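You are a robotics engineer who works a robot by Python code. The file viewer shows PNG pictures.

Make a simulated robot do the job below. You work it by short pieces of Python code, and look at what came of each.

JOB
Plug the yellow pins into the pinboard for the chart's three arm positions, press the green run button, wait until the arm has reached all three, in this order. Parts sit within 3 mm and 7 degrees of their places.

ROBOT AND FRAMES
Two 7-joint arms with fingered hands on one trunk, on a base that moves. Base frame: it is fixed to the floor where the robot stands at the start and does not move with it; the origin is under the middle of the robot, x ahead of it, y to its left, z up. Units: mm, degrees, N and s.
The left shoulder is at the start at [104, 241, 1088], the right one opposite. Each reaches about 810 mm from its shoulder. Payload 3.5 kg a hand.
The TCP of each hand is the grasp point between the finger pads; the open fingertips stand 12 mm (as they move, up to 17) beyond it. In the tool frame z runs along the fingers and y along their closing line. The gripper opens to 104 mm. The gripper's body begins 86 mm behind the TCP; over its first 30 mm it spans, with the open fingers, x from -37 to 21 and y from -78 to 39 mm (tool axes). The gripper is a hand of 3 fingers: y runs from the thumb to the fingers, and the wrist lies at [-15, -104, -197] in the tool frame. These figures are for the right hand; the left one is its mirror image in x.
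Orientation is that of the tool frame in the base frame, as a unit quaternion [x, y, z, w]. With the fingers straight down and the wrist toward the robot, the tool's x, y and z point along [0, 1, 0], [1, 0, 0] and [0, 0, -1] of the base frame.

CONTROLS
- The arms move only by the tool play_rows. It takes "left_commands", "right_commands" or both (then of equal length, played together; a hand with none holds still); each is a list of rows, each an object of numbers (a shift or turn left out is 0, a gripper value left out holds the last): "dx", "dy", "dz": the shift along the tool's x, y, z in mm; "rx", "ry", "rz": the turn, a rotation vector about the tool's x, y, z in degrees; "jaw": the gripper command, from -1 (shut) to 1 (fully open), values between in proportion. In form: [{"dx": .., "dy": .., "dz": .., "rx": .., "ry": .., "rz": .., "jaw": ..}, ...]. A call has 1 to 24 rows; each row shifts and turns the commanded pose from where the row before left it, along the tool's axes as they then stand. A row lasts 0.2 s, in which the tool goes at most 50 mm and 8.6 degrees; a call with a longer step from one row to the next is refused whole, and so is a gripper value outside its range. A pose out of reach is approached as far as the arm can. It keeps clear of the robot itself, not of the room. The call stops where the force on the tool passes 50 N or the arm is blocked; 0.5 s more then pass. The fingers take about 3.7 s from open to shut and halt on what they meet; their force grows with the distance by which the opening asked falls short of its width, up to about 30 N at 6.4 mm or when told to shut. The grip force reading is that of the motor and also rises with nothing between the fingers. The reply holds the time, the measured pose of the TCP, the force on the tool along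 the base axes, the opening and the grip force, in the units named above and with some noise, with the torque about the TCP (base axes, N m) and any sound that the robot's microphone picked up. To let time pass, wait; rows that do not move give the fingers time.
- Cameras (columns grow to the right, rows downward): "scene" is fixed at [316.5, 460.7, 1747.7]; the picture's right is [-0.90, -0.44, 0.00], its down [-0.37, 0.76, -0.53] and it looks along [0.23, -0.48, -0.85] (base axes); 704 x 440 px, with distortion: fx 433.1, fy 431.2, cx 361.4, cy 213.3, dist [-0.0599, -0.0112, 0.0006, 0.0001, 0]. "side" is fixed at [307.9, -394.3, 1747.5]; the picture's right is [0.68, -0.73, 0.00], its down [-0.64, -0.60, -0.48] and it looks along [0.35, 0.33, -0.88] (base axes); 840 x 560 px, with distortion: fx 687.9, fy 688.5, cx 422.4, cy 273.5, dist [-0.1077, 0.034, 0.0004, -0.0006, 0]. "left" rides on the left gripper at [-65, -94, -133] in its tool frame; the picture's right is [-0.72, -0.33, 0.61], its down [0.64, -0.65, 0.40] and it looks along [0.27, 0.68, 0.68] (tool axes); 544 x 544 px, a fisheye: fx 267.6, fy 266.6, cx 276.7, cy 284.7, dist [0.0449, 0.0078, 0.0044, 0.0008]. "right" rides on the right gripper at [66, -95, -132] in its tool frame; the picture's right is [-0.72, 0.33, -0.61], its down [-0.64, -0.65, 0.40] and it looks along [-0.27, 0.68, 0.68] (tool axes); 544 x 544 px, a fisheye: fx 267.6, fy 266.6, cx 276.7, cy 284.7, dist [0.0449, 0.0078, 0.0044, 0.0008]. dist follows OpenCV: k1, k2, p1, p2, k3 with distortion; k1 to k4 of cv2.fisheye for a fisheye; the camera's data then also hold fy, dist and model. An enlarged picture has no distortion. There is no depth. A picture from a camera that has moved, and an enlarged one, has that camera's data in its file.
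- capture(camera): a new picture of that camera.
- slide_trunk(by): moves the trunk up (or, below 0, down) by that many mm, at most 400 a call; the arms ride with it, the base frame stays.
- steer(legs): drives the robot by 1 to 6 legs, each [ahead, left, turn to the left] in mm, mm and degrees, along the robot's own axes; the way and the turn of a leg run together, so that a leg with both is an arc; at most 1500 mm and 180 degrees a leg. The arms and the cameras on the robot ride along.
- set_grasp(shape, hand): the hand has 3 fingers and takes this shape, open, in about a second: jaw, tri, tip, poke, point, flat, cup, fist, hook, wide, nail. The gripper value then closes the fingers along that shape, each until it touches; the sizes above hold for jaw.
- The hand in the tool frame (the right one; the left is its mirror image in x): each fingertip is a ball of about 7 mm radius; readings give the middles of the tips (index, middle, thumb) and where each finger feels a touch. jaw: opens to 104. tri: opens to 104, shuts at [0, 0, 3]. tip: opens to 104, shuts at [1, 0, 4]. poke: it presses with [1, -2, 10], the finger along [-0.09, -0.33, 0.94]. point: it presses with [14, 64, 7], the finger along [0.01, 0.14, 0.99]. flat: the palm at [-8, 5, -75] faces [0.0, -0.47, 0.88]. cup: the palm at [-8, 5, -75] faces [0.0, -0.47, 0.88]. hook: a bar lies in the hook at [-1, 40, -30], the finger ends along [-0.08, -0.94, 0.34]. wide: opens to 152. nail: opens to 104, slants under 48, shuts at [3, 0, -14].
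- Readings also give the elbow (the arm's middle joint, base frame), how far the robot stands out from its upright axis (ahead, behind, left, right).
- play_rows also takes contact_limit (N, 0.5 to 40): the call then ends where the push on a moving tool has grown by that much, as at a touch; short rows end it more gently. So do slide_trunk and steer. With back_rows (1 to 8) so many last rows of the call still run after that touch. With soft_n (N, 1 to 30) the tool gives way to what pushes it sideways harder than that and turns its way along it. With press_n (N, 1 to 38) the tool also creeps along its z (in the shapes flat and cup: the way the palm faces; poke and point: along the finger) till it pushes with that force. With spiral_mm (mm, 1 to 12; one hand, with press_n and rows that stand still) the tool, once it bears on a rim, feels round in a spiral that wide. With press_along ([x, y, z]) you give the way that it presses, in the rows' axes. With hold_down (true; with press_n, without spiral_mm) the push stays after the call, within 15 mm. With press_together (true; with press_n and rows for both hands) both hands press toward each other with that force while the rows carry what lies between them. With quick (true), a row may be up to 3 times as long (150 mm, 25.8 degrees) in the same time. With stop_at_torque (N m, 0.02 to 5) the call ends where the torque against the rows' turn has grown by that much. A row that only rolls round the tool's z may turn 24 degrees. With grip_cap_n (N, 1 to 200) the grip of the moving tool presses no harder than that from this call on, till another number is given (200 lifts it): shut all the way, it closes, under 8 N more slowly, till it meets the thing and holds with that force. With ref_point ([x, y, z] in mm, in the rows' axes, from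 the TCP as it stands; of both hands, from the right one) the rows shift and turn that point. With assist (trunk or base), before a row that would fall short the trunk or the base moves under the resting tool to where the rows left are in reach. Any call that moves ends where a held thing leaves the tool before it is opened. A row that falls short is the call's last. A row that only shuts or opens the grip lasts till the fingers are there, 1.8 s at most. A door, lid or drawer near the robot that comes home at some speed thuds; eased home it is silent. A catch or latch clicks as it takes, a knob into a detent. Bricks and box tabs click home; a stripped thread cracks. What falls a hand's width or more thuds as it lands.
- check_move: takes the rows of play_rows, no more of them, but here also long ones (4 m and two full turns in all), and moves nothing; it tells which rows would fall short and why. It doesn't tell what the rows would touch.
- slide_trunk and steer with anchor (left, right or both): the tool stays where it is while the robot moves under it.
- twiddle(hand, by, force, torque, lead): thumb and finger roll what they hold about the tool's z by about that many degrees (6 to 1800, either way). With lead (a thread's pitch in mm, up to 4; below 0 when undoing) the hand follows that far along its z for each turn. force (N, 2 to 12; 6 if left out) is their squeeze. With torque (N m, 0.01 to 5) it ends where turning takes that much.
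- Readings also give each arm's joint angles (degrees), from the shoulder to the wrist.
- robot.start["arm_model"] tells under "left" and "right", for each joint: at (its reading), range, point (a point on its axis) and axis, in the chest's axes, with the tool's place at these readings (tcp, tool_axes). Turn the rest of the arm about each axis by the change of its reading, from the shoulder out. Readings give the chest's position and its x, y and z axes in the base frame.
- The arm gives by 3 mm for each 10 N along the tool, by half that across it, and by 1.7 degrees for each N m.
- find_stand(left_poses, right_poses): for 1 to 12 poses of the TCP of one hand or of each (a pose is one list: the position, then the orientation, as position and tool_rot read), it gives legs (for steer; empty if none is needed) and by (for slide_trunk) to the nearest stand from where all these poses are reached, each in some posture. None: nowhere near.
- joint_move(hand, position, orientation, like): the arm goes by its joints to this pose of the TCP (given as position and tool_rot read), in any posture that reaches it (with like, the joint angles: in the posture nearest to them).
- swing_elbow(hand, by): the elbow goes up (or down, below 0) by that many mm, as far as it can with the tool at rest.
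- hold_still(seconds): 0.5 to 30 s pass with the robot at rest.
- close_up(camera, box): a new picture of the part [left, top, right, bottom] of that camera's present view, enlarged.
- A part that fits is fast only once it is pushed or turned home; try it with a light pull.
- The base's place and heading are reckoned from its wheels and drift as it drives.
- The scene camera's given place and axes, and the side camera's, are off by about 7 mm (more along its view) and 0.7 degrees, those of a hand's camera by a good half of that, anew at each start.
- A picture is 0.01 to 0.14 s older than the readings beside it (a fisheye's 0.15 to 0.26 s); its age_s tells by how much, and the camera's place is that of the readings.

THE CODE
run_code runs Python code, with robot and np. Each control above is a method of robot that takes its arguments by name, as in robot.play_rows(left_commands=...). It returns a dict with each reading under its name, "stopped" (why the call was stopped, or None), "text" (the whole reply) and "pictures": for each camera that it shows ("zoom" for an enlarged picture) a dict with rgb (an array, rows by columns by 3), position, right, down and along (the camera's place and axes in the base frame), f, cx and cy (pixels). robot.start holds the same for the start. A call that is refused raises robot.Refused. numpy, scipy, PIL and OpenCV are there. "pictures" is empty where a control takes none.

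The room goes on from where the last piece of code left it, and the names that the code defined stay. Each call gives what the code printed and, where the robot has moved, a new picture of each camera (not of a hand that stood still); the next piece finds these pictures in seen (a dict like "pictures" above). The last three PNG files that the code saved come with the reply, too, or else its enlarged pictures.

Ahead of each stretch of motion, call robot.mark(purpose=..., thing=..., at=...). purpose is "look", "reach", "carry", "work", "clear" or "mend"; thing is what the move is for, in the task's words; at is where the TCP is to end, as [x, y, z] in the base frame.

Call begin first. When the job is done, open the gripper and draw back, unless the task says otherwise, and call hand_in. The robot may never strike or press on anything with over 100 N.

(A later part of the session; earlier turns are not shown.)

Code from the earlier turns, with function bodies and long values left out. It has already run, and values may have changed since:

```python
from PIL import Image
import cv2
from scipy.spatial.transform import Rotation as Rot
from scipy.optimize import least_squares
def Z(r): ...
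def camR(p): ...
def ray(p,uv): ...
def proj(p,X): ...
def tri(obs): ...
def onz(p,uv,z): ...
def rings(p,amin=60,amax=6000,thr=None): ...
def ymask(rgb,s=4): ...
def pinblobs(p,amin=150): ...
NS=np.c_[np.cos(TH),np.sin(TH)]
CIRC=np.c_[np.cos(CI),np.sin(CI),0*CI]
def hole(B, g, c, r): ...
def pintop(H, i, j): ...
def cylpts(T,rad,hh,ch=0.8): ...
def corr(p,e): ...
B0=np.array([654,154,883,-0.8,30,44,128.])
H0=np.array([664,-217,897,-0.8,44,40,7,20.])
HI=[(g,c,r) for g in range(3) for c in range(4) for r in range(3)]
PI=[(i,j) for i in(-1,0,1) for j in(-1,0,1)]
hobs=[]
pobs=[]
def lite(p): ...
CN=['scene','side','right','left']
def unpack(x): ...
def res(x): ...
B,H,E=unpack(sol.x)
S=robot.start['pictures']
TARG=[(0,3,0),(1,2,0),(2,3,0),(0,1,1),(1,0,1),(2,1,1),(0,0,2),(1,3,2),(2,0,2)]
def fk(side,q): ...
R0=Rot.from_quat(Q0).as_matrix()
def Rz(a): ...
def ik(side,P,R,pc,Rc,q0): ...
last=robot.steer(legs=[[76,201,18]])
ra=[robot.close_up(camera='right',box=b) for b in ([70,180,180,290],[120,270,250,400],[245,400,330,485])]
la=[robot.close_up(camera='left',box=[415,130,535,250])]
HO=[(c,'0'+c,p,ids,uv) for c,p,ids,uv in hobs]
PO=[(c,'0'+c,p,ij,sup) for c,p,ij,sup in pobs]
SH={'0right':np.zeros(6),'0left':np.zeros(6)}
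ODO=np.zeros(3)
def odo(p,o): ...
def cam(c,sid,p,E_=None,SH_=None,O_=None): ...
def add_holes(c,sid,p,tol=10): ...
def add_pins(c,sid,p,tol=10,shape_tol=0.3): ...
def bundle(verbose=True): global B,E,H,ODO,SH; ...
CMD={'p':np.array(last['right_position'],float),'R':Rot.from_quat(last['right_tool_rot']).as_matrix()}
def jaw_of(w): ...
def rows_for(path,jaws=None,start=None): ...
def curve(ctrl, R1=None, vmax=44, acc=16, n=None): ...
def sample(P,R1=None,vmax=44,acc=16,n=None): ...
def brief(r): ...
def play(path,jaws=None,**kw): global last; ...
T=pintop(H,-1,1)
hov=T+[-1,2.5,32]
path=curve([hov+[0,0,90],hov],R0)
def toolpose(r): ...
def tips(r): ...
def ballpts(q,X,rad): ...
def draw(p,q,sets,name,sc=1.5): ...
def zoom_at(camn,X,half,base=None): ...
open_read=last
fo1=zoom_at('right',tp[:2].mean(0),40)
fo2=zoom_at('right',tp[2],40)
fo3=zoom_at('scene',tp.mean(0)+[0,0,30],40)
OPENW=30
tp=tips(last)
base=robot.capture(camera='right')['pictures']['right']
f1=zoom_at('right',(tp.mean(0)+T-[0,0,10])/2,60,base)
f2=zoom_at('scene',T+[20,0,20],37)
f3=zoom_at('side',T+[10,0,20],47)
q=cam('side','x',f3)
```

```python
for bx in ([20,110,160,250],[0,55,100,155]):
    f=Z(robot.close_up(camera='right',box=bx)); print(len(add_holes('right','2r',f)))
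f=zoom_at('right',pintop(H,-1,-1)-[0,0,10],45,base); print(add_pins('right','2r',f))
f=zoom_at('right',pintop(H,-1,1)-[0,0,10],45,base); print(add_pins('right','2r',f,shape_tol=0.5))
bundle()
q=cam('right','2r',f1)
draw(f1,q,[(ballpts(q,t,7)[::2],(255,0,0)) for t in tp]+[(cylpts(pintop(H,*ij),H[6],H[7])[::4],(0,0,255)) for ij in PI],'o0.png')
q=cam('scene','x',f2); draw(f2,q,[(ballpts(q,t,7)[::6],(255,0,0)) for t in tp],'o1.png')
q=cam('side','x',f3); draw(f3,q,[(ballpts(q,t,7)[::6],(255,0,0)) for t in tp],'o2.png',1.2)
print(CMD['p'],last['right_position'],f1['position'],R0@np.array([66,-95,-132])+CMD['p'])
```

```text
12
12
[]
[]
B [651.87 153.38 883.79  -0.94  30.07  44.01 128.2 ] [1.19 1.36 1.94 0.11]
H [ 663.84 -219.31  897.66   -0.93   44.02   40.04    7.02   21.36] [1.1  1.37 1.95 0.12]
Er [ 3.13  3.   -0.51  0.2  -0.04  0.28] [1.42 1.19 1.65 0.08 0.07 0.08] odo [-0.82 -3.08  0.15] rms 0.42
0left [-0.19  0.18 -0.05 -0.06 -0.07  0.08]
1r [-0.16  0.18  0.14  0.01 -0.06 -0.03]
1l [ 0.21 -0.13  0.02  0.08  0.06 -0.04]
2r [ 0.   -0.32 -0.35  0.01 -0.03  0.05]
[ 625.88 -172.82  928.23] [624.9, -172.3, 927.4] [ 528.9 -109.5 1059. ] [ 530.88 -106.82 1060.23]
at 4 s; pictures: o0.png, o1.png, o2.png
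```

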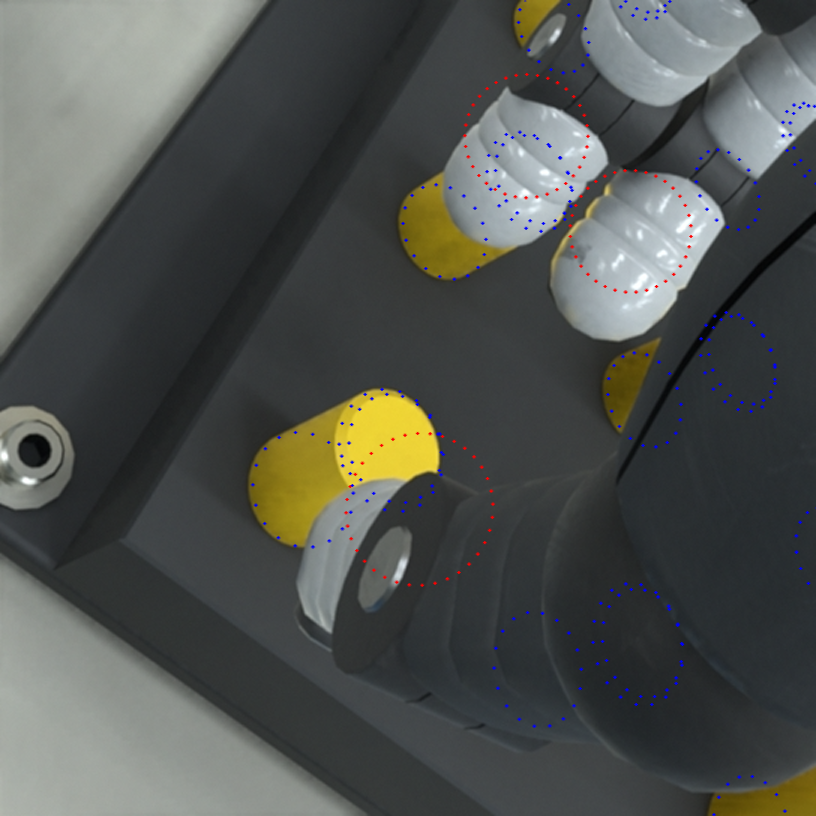

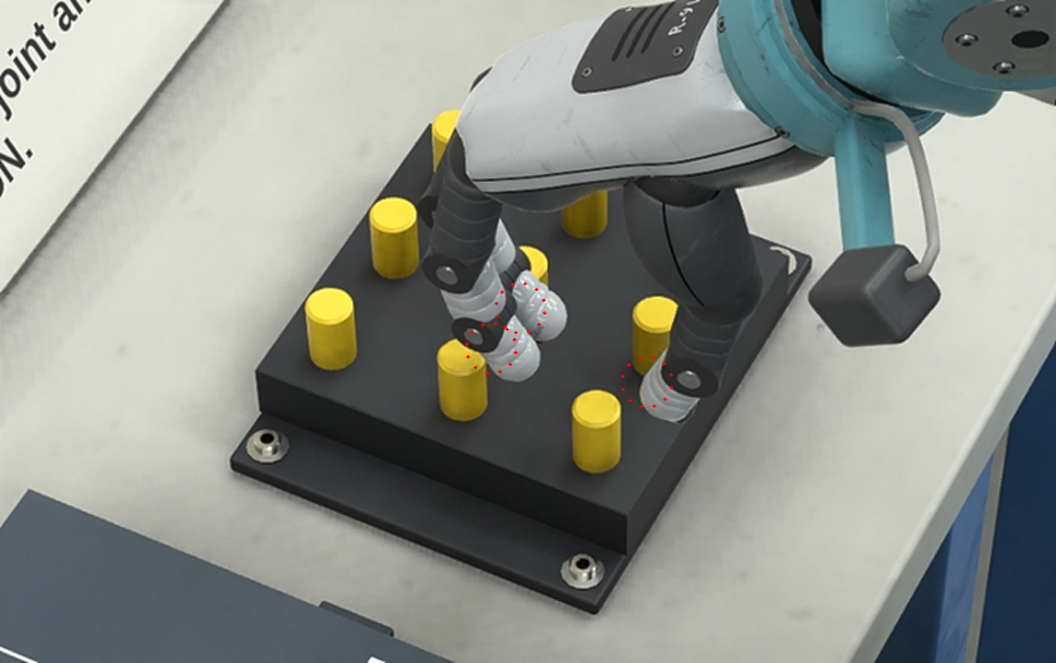

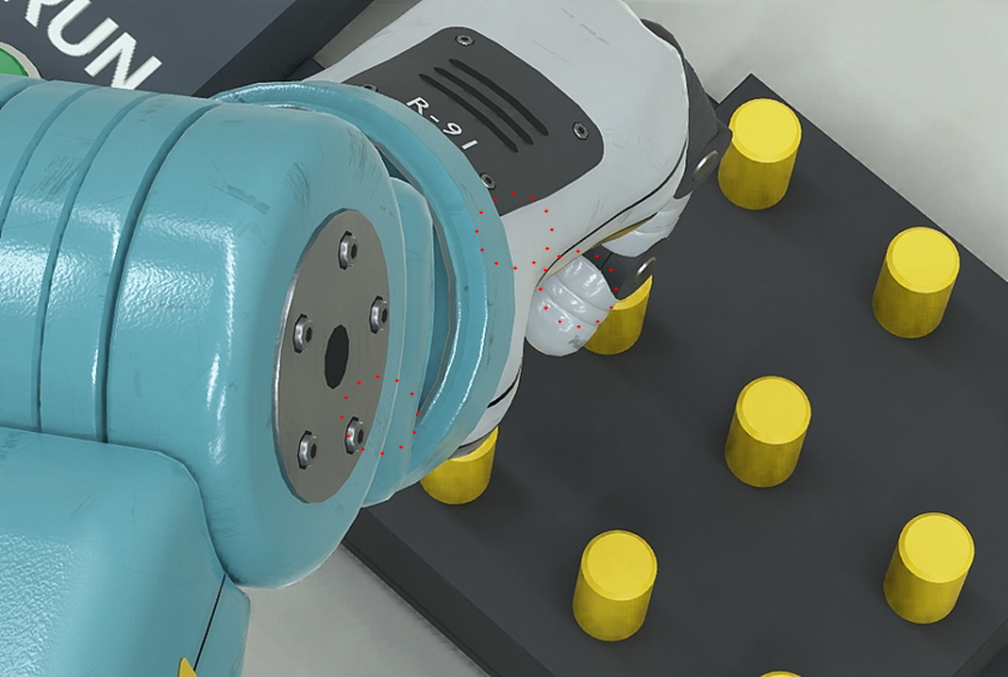

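```python
def camintool(r,p,side='right'):
    P=np.array(r[side+'_position']);R=Rot.from_quat(r[side+'_tool_rot']).as_matrix()
    return R.T@(p['position']-P), np.degrees(Rot.from_matrix(R.T@camR(p).T).as_rotvec())
print(camintool(robot.start,S['right']),camintool(robot.start,S['left'],'left'))
print(camintool(open_read,Z(ra[0])),camintool(open_read,Z(la[0]),'left'))
print(camintool(last,f1))
hs=robot.hold_still(seconds=0.5); print(hs['text'])
b2=robot.capture(camera='right')['pictures']['right']
print(b2['position'],camintool(hs,b2))
print(np.abs(b2['rgb'].astype(float)-base['rgb']).mean())
```

```text
(array([  65.71,  -96.09, -132.06]), array([-38.71,  48.  , 134.33])) (array([ -65.33,  -94.41, -132.5 ]), array([ -38.71,  -47.93, -134.55]))
(array([  63.8 ,  -96.65, -133.23]), array([-38.82,  47.96, 134.53])) (array([ -67.46,  -94.91, -134.7 ]), array([ -38.88,  -47.68, -134.16]))
(array([  63.44,  -96.19, -131.15]), array([-38.8 ,  47.87, 134.28]))
clock: 4.9
left_position: [452.8, 502.2, 1102.6]
left_tool_rot: [0.58, 0.814, 0.0, 0.001]
left_wrist_force: [0.4, -0.6, -0.1]
left_mean force: [-0.45, 0.19, 0.39]
left_moment: [0.03, 0.03, 0.01]
left_gripper_width: 103.7
left_finger_force: 0.0
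left_shape: jaw
left_fingertips: [[-5.7, 58.1, 3.1], [12.3, 58.3, 3.5], [0.0, -59.0, 3.0]]
left_joint angles: [113.0, 34.2, -55.4, 115.5, 75.7, -115.2, 71.2]
left_elbow: [255.2, 697.4, 1140.2]
right_position: [624.8, -172.2, 927.5]
right_tool_rot: [0.706, 0.708, 0.0, -0.002]
right_wrist_force: [-0.4, -0.1, 0.6]
right_mean force: [-0.06, 0.02, 0.33]
right_moment: [0.01, -0.02, -0.04]
right_gripper_width: 29.3
right_finger_force: 0.1
right_shape: jaw
right_fingertips: [[6.3, 22.6, 4.5], [-10.4, 21.5, 4.1], [-0.7, -22.9, 3.7]]
right_joint angles: [81.7, 107.8, -66.7, 113.3, 79.1, -56.7, 31.0]
right_elbow: [259.1, -284.3, 1120.9]
trunk travel left (down, up): [-186.0, 568.0]
robot x, y, heading: [41.8, 209.7, 18.8]
stands out: [561.0, 240.0, 463.0, 603.0]
chest position: [121.2, 235.1, 1093.1]
chest axes: [[0.9196, 0.314, -0.2363], [-0.3231, 0.9464, 0.0], [0.2236, 0.0764, 0.9717]]
[ 528.8 -109.4 1059. ] (array([  63.44,  -96.19, -131.05]), array([-38.8 ,  47.84, 134.26]))
11.329128595371973
at 5 s; pictures: scene, side
```

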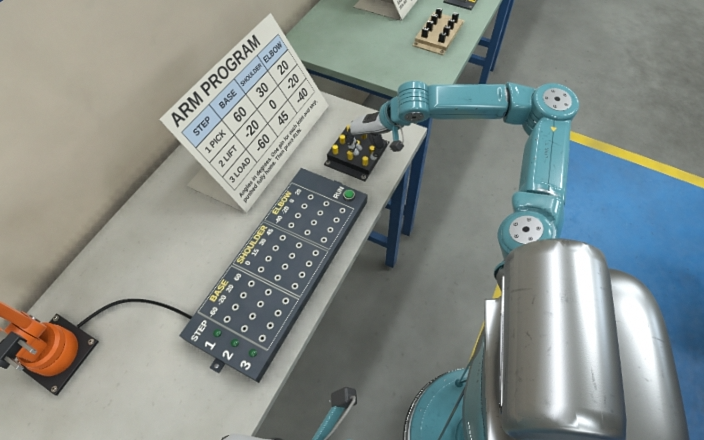

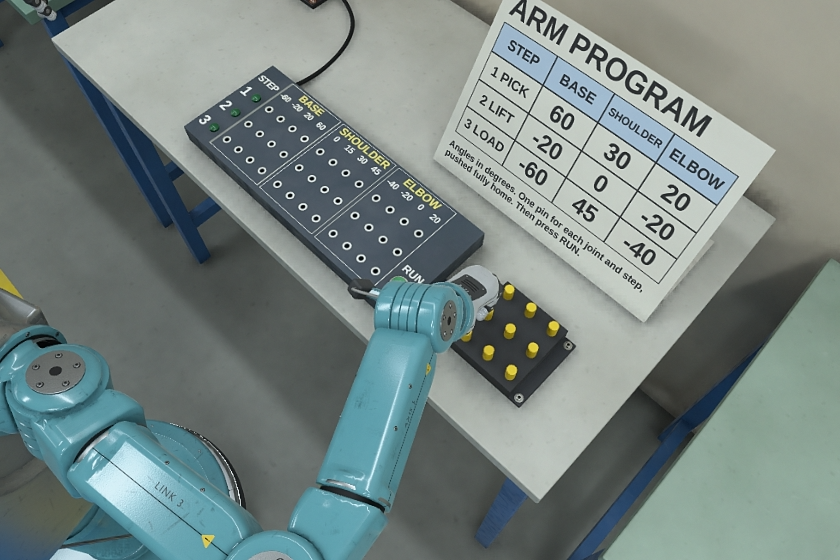

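```python
MNT=np.array([65.6,-94.7,-132.3]); RM=Rot.from_rotvec(np.radians([-38.78,47.9,134.35])).as_matrix()
def tool_from_cam(p):
    R=camR(p).T@RM.T; u,_,v=np.linalg.svd(R); R=u@v
    return p['position']-R@MNT,R
def tips_c(r,p):
    P,R=tool_from_cam(p); return np.array(r['right_fingertips'])@R.T+P
t1=tips_c(open_read,fo1); t2=tips_c(hs,f1)
def px(u,v,sc): return np.array([(u+.5)/sc-.5,(v+.5)/sc-.5])
FO=[('right',lite(f1),t2[0],px(507,185,1.5)),('right',lite(f1),t2[1],px(615,278,1.5)),
    ('scene',lite(f2),t2[0],px(516,357,1.5)),('scene',lite(f2),t2[1],px(543,316,1.5)),('scene',lite(f2),t2[2],px(666,394,1.5)),
    ('side',lite(f3),t2[1],px(563,318,1.2)),
    ('right',lite(fo1),t1[0],px(322,358,1.5)),('right',lite(fo1),t1[1],px(472,496,1.5)),
    ('scene',lite(fo3),t1[0],px(369,451,1.5)),('scene',lite(fo3),t1[2],px(893,475,1.5))]
def bundle(verbose=True):
    global B,H,E,ODO,SH
    ks=list(SH)
    def un(x): return x[:7],x[7:15],{c:x[15+6*i:21+6*i] for i,c in enumerate(CN)},x[39:42],{k:x[42+6*i:48+6*i] for i,k in enumerate(ks)}
    def res(x):
        B_,H_,E_,O_,S_=un(x); r=[]
        for c,p,X,uv in FO:
            ppm=p['f']/((X-p['position'])@p['along']); r.append((proj(cam(c,'x',p,E_,S_,O_),X)[0]-uv)/ppm/0.6)
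        for c,sid,p,ids,uv in HO:
            q=cam(c,sid,p,E_,S_,O_); X=np.array([hole(B_,*h) for h in ids]); ppm=p['f']/((hole(B0,*ids[0])-p['position'])@p['along'])
            r.append(((proj(q,X)-uv)/np.hypot(0.3,0.1*ppm)).ravel())
        for c,sid,p,ij,sup in PO:
            ppm=p['f']/((pintop(H0,*ij)-p['position'])@p['along'])
            r.append(((proj(cam(c,sid,p,E_,S_,O_),cylpts(pintop(H_,*ij),H_[6],H_[7]))@NS.T).max(0)-sup)/np.hypot(1.0,0.25*ppm))
        for c in CN: r.append(E_[c]/((1 if c in('scene','side') else 0.6)*np.array([4,4,7,.4,.4,.4])))
        r.append(O_/[3,3,.4])
        for k in ks: r.append(S_[k]/[.4,.4,.4,.08,.08,.08])
        r.append((np.r_[B_[4:7],H_[4:6]]-[30,44,128,44,40])/[.04,.06,.15,.06,.06])
        return np.concatenate(r)
    s=least_squares(res,np.r_[B,H,np.concatenate([E[c] for c in CN]),ODO,np.concatenate([SH[k] for k in ks])],x_scale='jac',max_nfev=8)
    B,H,E,ODO,SH=un(s.x); sd=np.sqrt(np.diag(np.linalg.inv(s.jac.T@s.jac)))
    if verbose:
        print('B',B,sd[:4]);print('H',H,sd[7:11]);print('Er',E['right'],sd[27:33],'odo',ODO,'rms',np.sqrt(np.mean(s.fun**2)).round(2))
        print('tips res mm',s.fun[:2*len(FO)]*.6)
        for k in ks[-4:]: print(k,SH[k])
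bundle(); print(E)
P,R=tool_from_cam(b2); print('tcp by cam',P,'pin',pintop(H,-1,1),'pin in tool',R.T@(pintop(H,-1,1)-P))
q=cam('right','2r',f1)
draw(f1,q,[(ballpts(q,t,7)[::2],(255,0,0)) for t in t2]+[(cylpts(pintop(H,*ij),H[6],H[7])[::4],(0,0,255)) for ij in PI],'o0.png')
q=cam('scene','x',f2); draw(f2,q,[(ballpts(q,t,7)[::6],(255,0,0)) for t in t2],'o1.png')
```

```text
B [656.33 152.54 885.19  -0.92  30.04  43.99 128.1 ] [0.59 0.37 0.54 0.09]
H [ 668.39 -219.89  899.07   -0.91   44.     40.02    7.02   21.34] [0.37 0.36 0.54 0.1 ]
Er [ 5.97  0.73  1.98  0.23 -0.05  0.26] [0.3  0.35 0.67 0.07 0.07 0.08] odo [ 0.1  -1.98  0.12] rms 0.45
tips res mm [-0.46 -0.58 -0.71 -0.3  -0.95  0.06 -0.38  0.29  0.69 -0.83 -0.16  0.51  0.19  1.28 -0.25 -0.64  0.84 -0.96 -1.26 -0.71]
0left [-0.45  0.38 -0.08 -0.07 -0.08  0.09]
1r [ 0.3   0.84  0.2   0.01 -0.01 -0.03]
1l [ 0.5  -0.35  0.01  0.09  0.07 -0.04]
2r [-0.06 -1.07 -0.52 -0.01  0.01  0.06]
{'scene': array([-5.76, -3.59, -8.91,  0.11, -0.05,  0.4 ]), 'side': array([-3.54, -3.39,  3.86, -0.21,  0.14, -0.17]), 'right': array([ 5.97,  0.73,  1.98,  0.23, -0.05,  0.26]), 'left': array([ 2.01,  1.05, -8.38,  0.2 , -0.08,  0.44])}
tcp by cam [ 623.32 -174.4   926.28] pin [ 625.04 -179.17  899.07] pin in tool [-4.83  1.78 27.2 ]
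at 5 s; pictures: o0.png, o1.png
```

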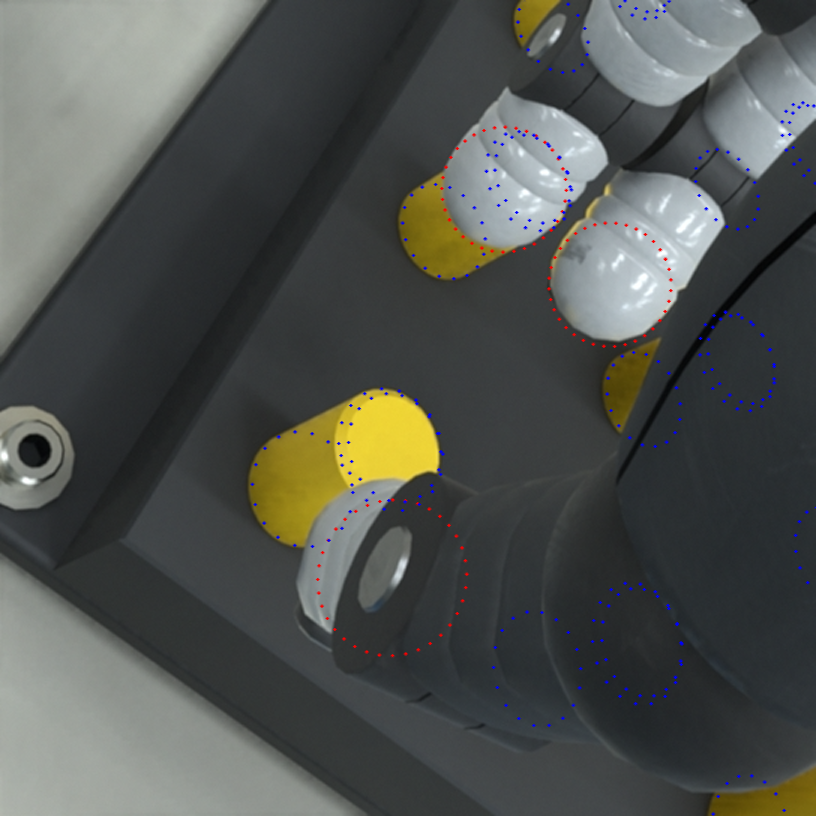

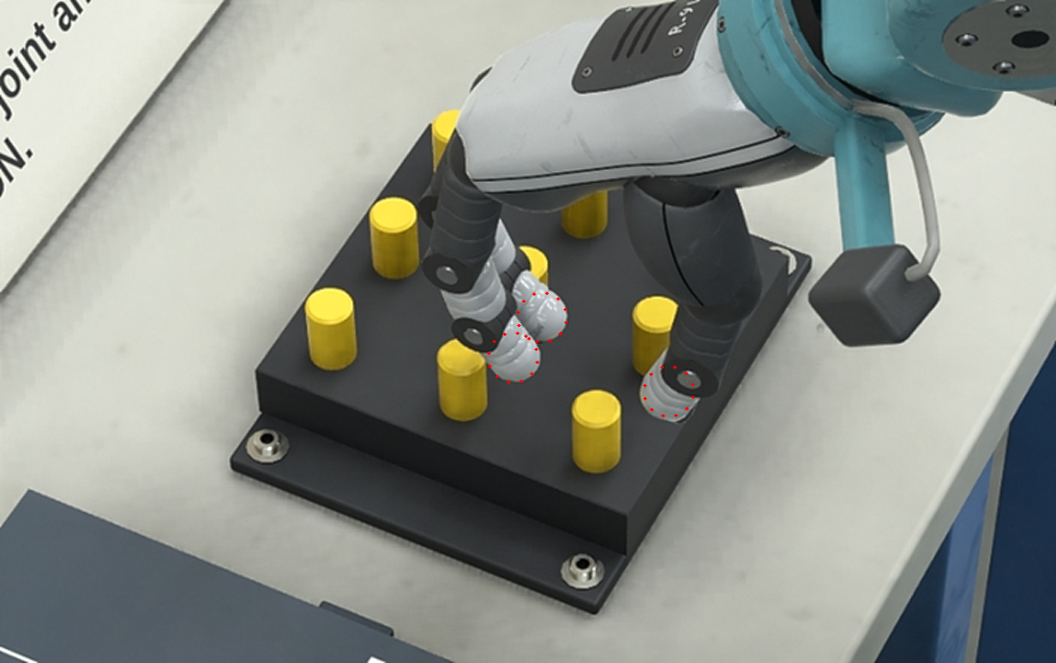

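```python
OPENW=23
GP=np.array([-2.05,1.4,-3.8])   # wanted place of the pin's top in the tool frame
goal=CMD['p']+R0@(np.array([-5.3,1.6,27.6])-GP)
robot.mark(purpose='reach',thing='yellow pin',at=[float(v) for v in goal])
play(curve([goal+[0,0,22],goal+[0,0,12],goal],vmax=8,acc=5),jaw_of(OPENW),contact_limit=5)
def look(names=('o0.png','o1.png'),dz=0,half=55):
    global base,f1,f2
    base=robot.capture(camera='right')['pictures']['right']
    P,R=tool_from_cam(base); tp=tips_c(last,base)
    f1=zoom_at('right',P+R@[-2,1,12+dz],half,base); q=cam('right','x',f1)
    draw(f1,q,[(ballpts(q,t,7)[::3],(255,0,0)) for t in tp],names[0])
    f2=zoom_at('scene',P+[0,0,-10],37); q=cam('scene','x',f2); draw(f2,q,[],names[1])
    print('tcp by cam',P,'cmd',CMD['p'],'diff',P-CMD['p'])
look()
```

```text
t 6.9 pos [626.5, -177.2, 895.1] rot err [0.16 0.16 0.16] F [-0.5, -0.2, -0.5] M [0.0, 0.02, -0.01] w 22.3 g 0.0 tips [[5.7, 19.0, 4.0], [-11.5, 19.2, 3.7], [0.5, -19.1, 2.4]] stopped None
    right joints allow a turn about the tool's z of : [90.0, -180.0]
tcp by cam [ 625.53 -177.77  894.6 ] cmd [ 626.08 -176.07  896.83] diff [-0.54 -1.69 -2.23]
at 7 s; pictures: scene, right, side, o0.png, o1.png
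```

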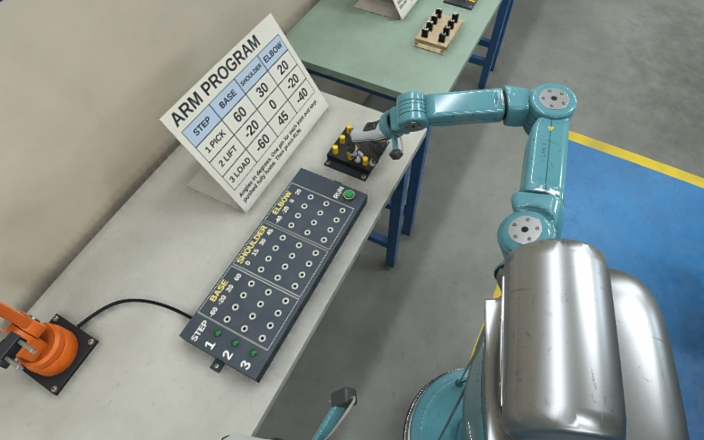

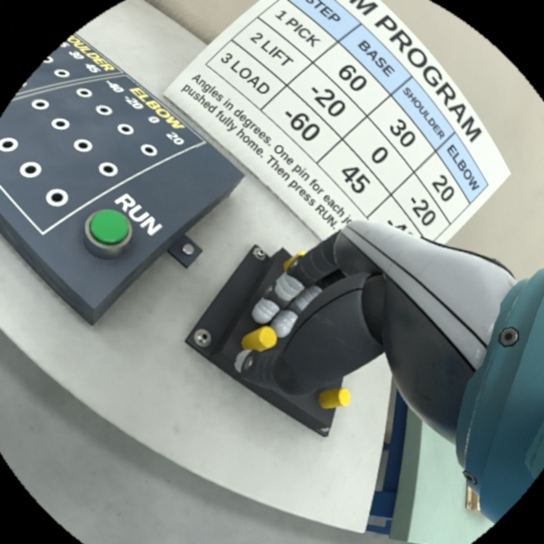

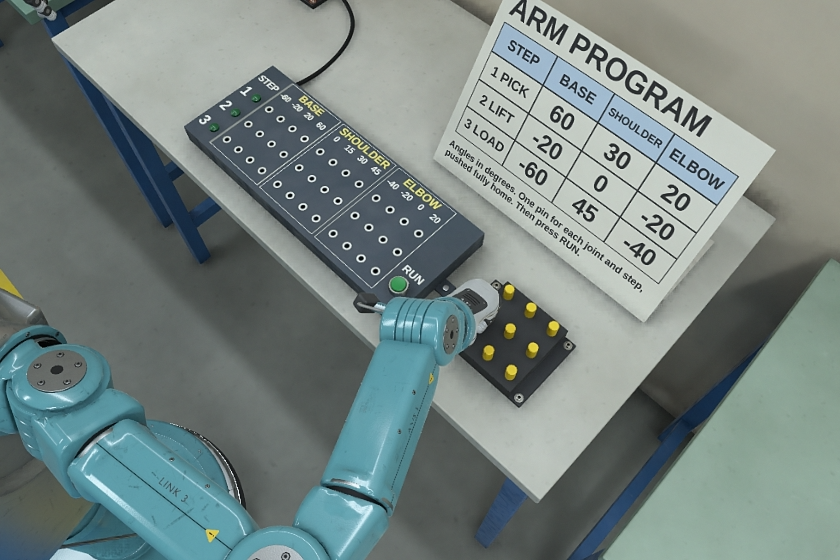

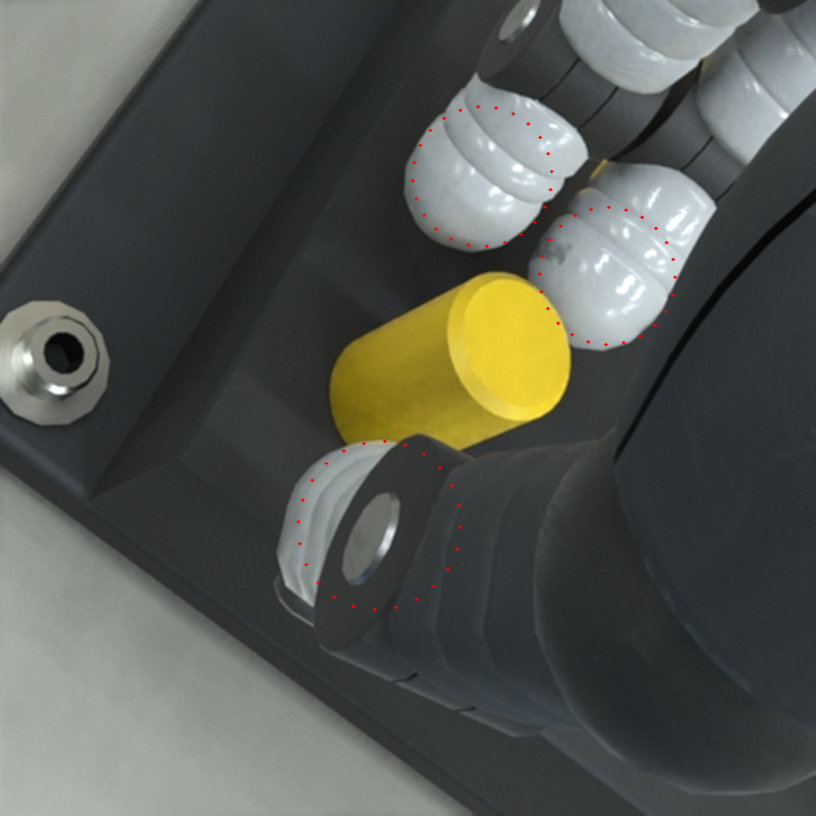

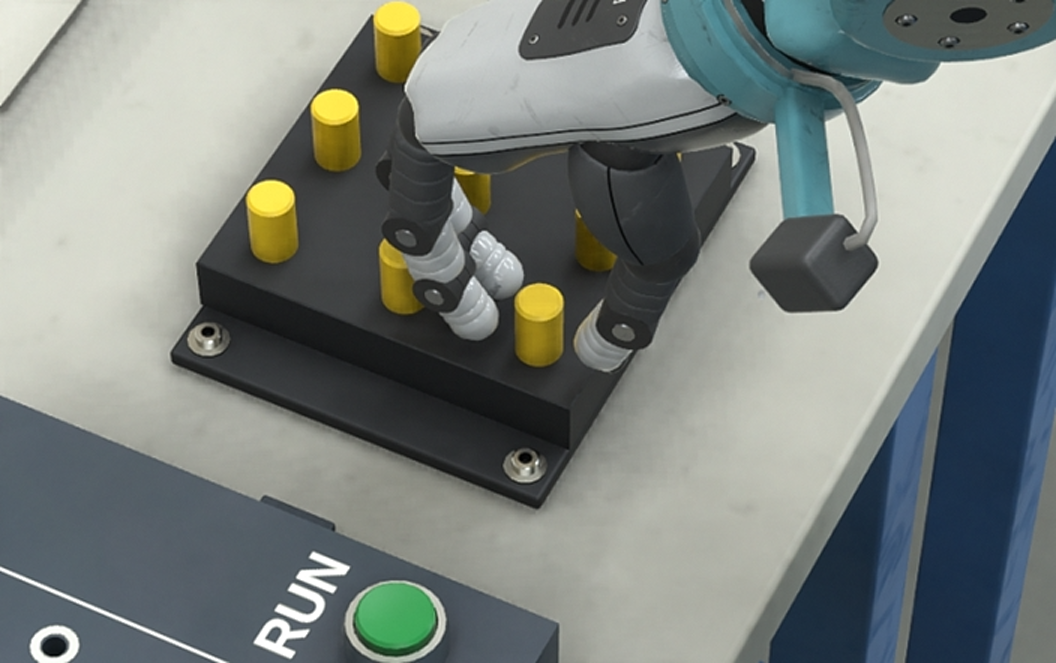

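```python
TH2=np.linspace(0,2*np.pi,360,endpoint=False); NS2=np.c_[np.cos(TH2),np.sin(TH2)]
def toolcam(p):
    # hand camera expressed in the tool frame
    q=dict(p); q['position']=MNT.copy(); q['right'],q['down'],q['along']=RM.T
    return corr(q,E['right'])
def pin_model(x,hh=None):
    R=Rot.from_rotvec(np.radians([x[3],x[4],0])).as_matrix(); hh=H[7] if hh is None else hh
    L=np.r_[CIRC*(H[6]-.8),CIRC*H[6]+[0,0,.8],CIRC*H[6]+[0,0,hh]]
    return L@R.T+x[:3],R
def fit_pin(p,x0,sig,show=None):
    q=toolcam(p); c0=proj(q,pin_model(np.array(x0))[0]).mean(0)
    b=min(pinblobs(p,amin=800),key=lambda b:np.linalg.norm(b.mean(0)-c0))[::6]
    ppm=q['f']/((np.array(x0[:3])-q['position'])@q['along']); bn=b@NS2.T
    def dist(x): return (bn-(proj(q,pin_model(x)[0])@NS2.T).max(0)).max(1)/ppm
    x=np.array(x0,float)
    for sc in (1.5,0.7,0.3,0.15,0.1,0.1):
        w=1/(1+(dist(x)/sc)**2)
        x=least_squares(lambda x:np.r_[w*dist(x)/0.15,(x-x0)/np.array(sig)],x,diff_step=None,x_scale=1.0).x
    d=dist(x)
    if show: draw(p,q,[(pin_model(x)[0][::3],(0,0,255))],show)
    return x,float(np.mean(np.abs(d)<0.12))
def board_cam(boxes=None,sid=None):
    # pose of the tool in the fitted world, from the holes that the hand camera sees
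    b=robot.capture(camera='right')['pictures']['right']; q=cam('right','x',b)
    HP=np.array([hole(B,*h) for h in HI]); obs=[]
    for bx in boxes:
        f=Z(robot.close_up(camera='right',box=bx)); qq=cam('right','x',f)
        for d in rings(f,amax=40000):
            X=onz(qq,d[:2],B[2]); dd=np.linalg.norm(HP-X,axis=1); n=dd.argmin()
            if dd[n]<6:
                e=cv2.fitEllipse(proj(qq,HP[n]+CIRC*6.5).astype(np.float32))[0]
                obs.append((lite(f),HP[n],d[:2]-(np.array(e)-proj(qq,HP[n])[0]),HI[n]))
    def res(e):
        return np.r_[np.concatenate([(proj(corr(f,E['right']+e),X)[0]-uv)/(f['f']/((X-f['position'])@f['along']))/0.1 for f,X,uv,_ in obs]),e/[1,1,1,.1,.1,.1]]
    s=least_squares(res,np.zeros(6))
    P,R=tool_from_cam(corr(b,s.x))
    return P,R,len(obs),float(np.sqrt(np.mean(s.fun[:-6]**2))*.1),P-tool_from_cam(b)[0]
P,R,n,rms,dd=board_cam([[20,90,165,225],[0,30,100,130]]); print(P,n,rms,dd)
x0=np.r_[R.T@(pintop(H,-1,1)-P),0,0]; print('expected',x0)
print(fit_pin(f1,x0,[2,2,.3,.2,.2]))
print(fit_pin(f1,x0,[3,3,3,5,5],'o0.png'))
```

```text
[ 624.32 -177.27  895.44] 23 0.07470345029967625 [-1.21  0.5   0.85]
expected [-1.9   0.69 -3.63  0.    0.  ]
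(array([-1.78,  0.68, -3.18, -0.07, -0.14]), 0.8211678832116789)
(array([-1.87,  0.71, -3.04, -0.56, -0.01]), 0.7992700729927007)
at 7 s; pictures: o0.png
```

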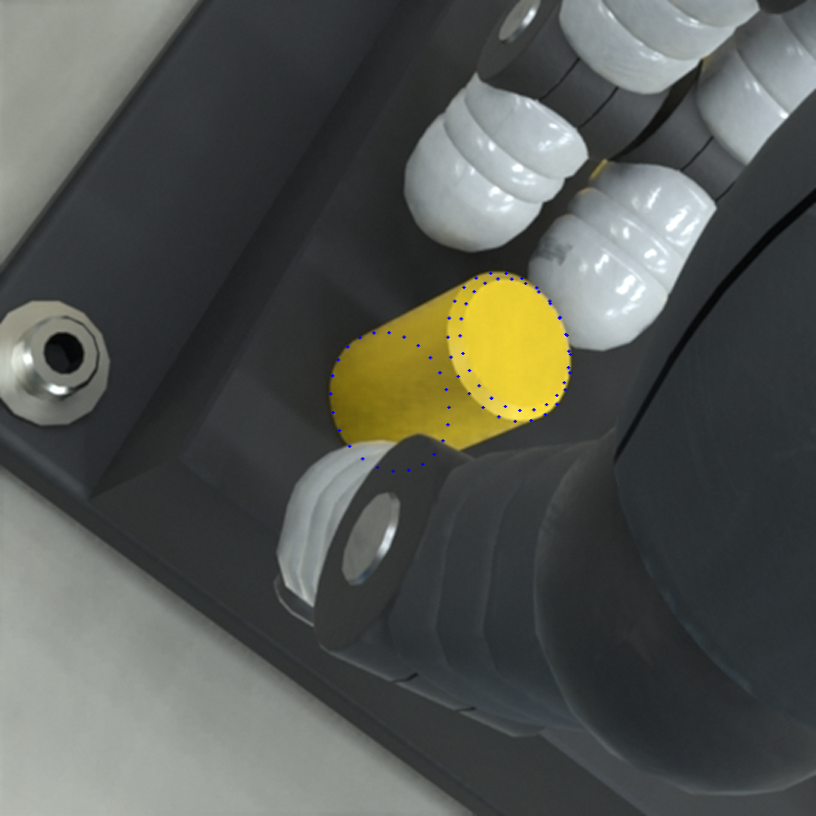

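```python
P_grasp1=P.copy(); C_grasp1=CMD['p'].copy()
play([(CMD['p'],CMD['R'])],-1,grip_cap_n=15)
look()
print(fit_pin(f1,[-1.8,.7,-3.3,0,0],[3,3,.5,5,5],'o0.png'))
```

```text
t 9.1 pos [625.2, -177.9, 895.5] rot err [0.32 0.   0.32] F [-0.3, 3.3, 0.6] M [0.05, -0.01, -0.02] w 4.5 g 14.1 tips [[7.6, 5.2, 4.1], [-11.0, 9.5, 4.3], [0.0, -10.4, 2.5]] stopped None
    left_mean force : [-0.08, -0.14, 0.06]
    right_mean force : [0.5, 0.5, 0.21]
    right_touch : [[3.0, 3.5, 3.8], [-8.3, 5.9, 4.2], [-1.0, -5.5, 2.2]]
    right joints allow a turn about the tool's z of : [90.0, -180.0]
tcp by cam [ 623.98 -177.26  894.47] cmd [ 626.08 -176.07  896.83] diff [-2.1  -1.19 -2.36]
(array([-3.49, -0.22, -3.37, -0.58,  4.04]), 0.35856573705179284)
at 9 s; pictures: scene, right, side, o1.png, o0.png
```

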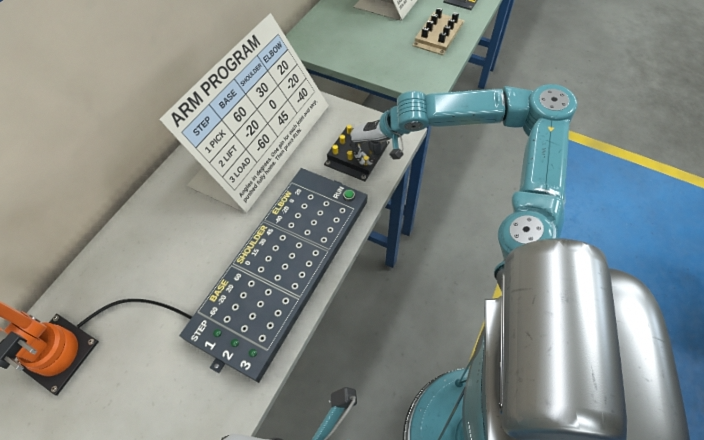

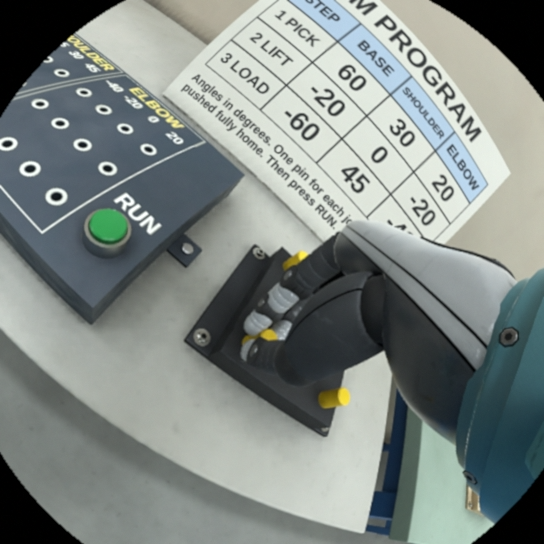

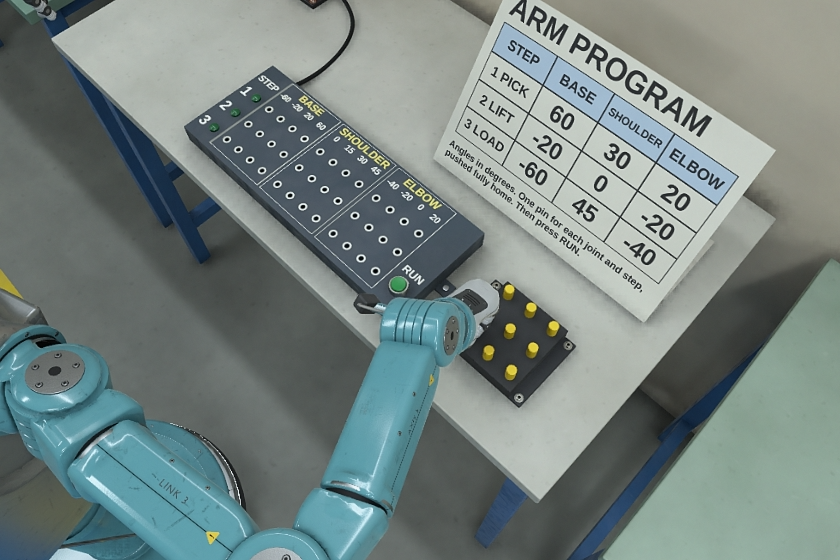

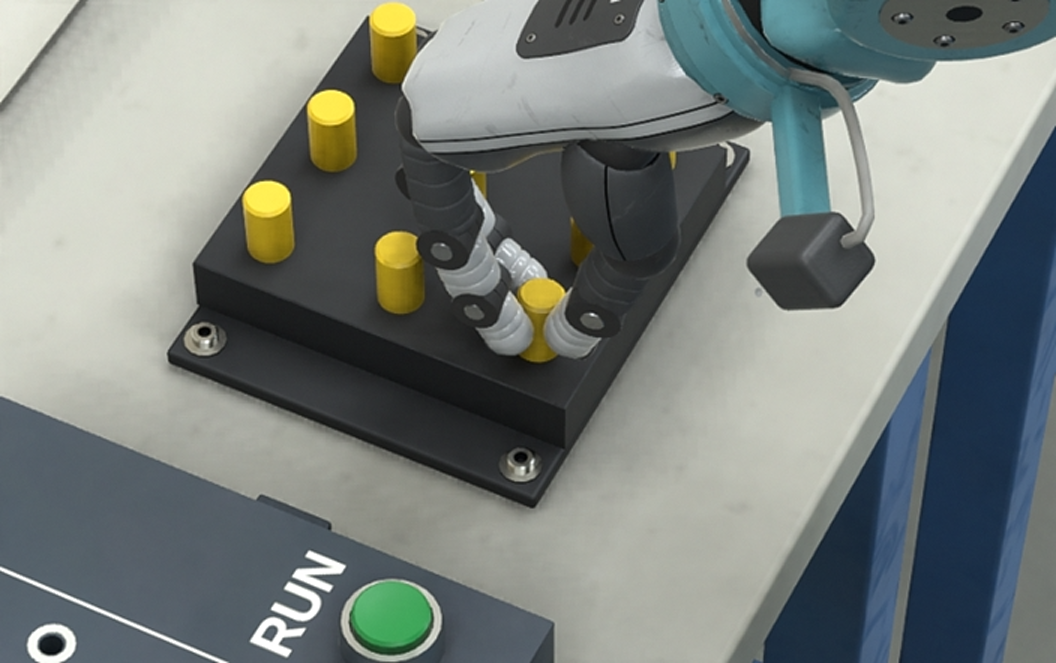

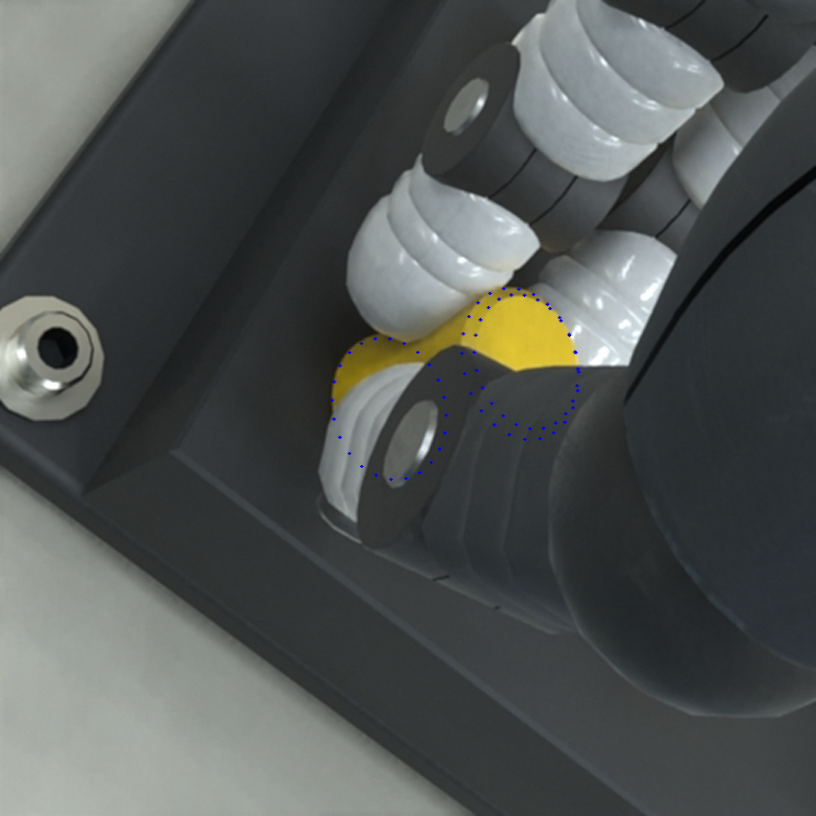

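```python
tg=hole(B,*TARG[2])
robot.mark(purpose='carry',thing='yellow pin',at=[float(v) for v in tg+[0,2,18]])
play(curve([CMD['p']+[0,0,42]],vmax=14,acc=5))
look(dz=8)
print(fit_pin(f1,[-3,.3,-3.3,0,0],[3,3,.5,5,5],'o0.png'))
f3=zoom_at('side',CMD['p']+[0,0,-20],47); draw(f3,cam('side','x',f3),[],'o2.png',1.2)
```

```text
t 10.7 pos [625.0, -177.3, 939.1] rot err [ 0.16  0.16 -0.16] F [0.0, 0.3, -0.8] M [-0.01, -0.03, 0.0] w 3.9 g 15.3 tips [[7.6, 5.2, 4.1], [-11.0, 9.5, 4.3], [0.0, -10.4, 2.5]] stopped None
    right_touch : [[3.4, 2.7, 4.0], [-7.5, 6.6, 3.5], [-1.2, -4.9, 3.2]]
    right joints allow a turn about the tool's z of : [70.0, -110.0]
tcp by cam [ 625.35 -177.46  939.52] cmd [ 626.08 -176.07  938.83] diff [-0.73 -1.39  0.69]
(array([-4.71,  0.41, -3.3 , -1.71,  6.27]), 0.3524590163934426)
at 11 s; pictures: scene, right, side, o1.png, o0.png, o2.png
```

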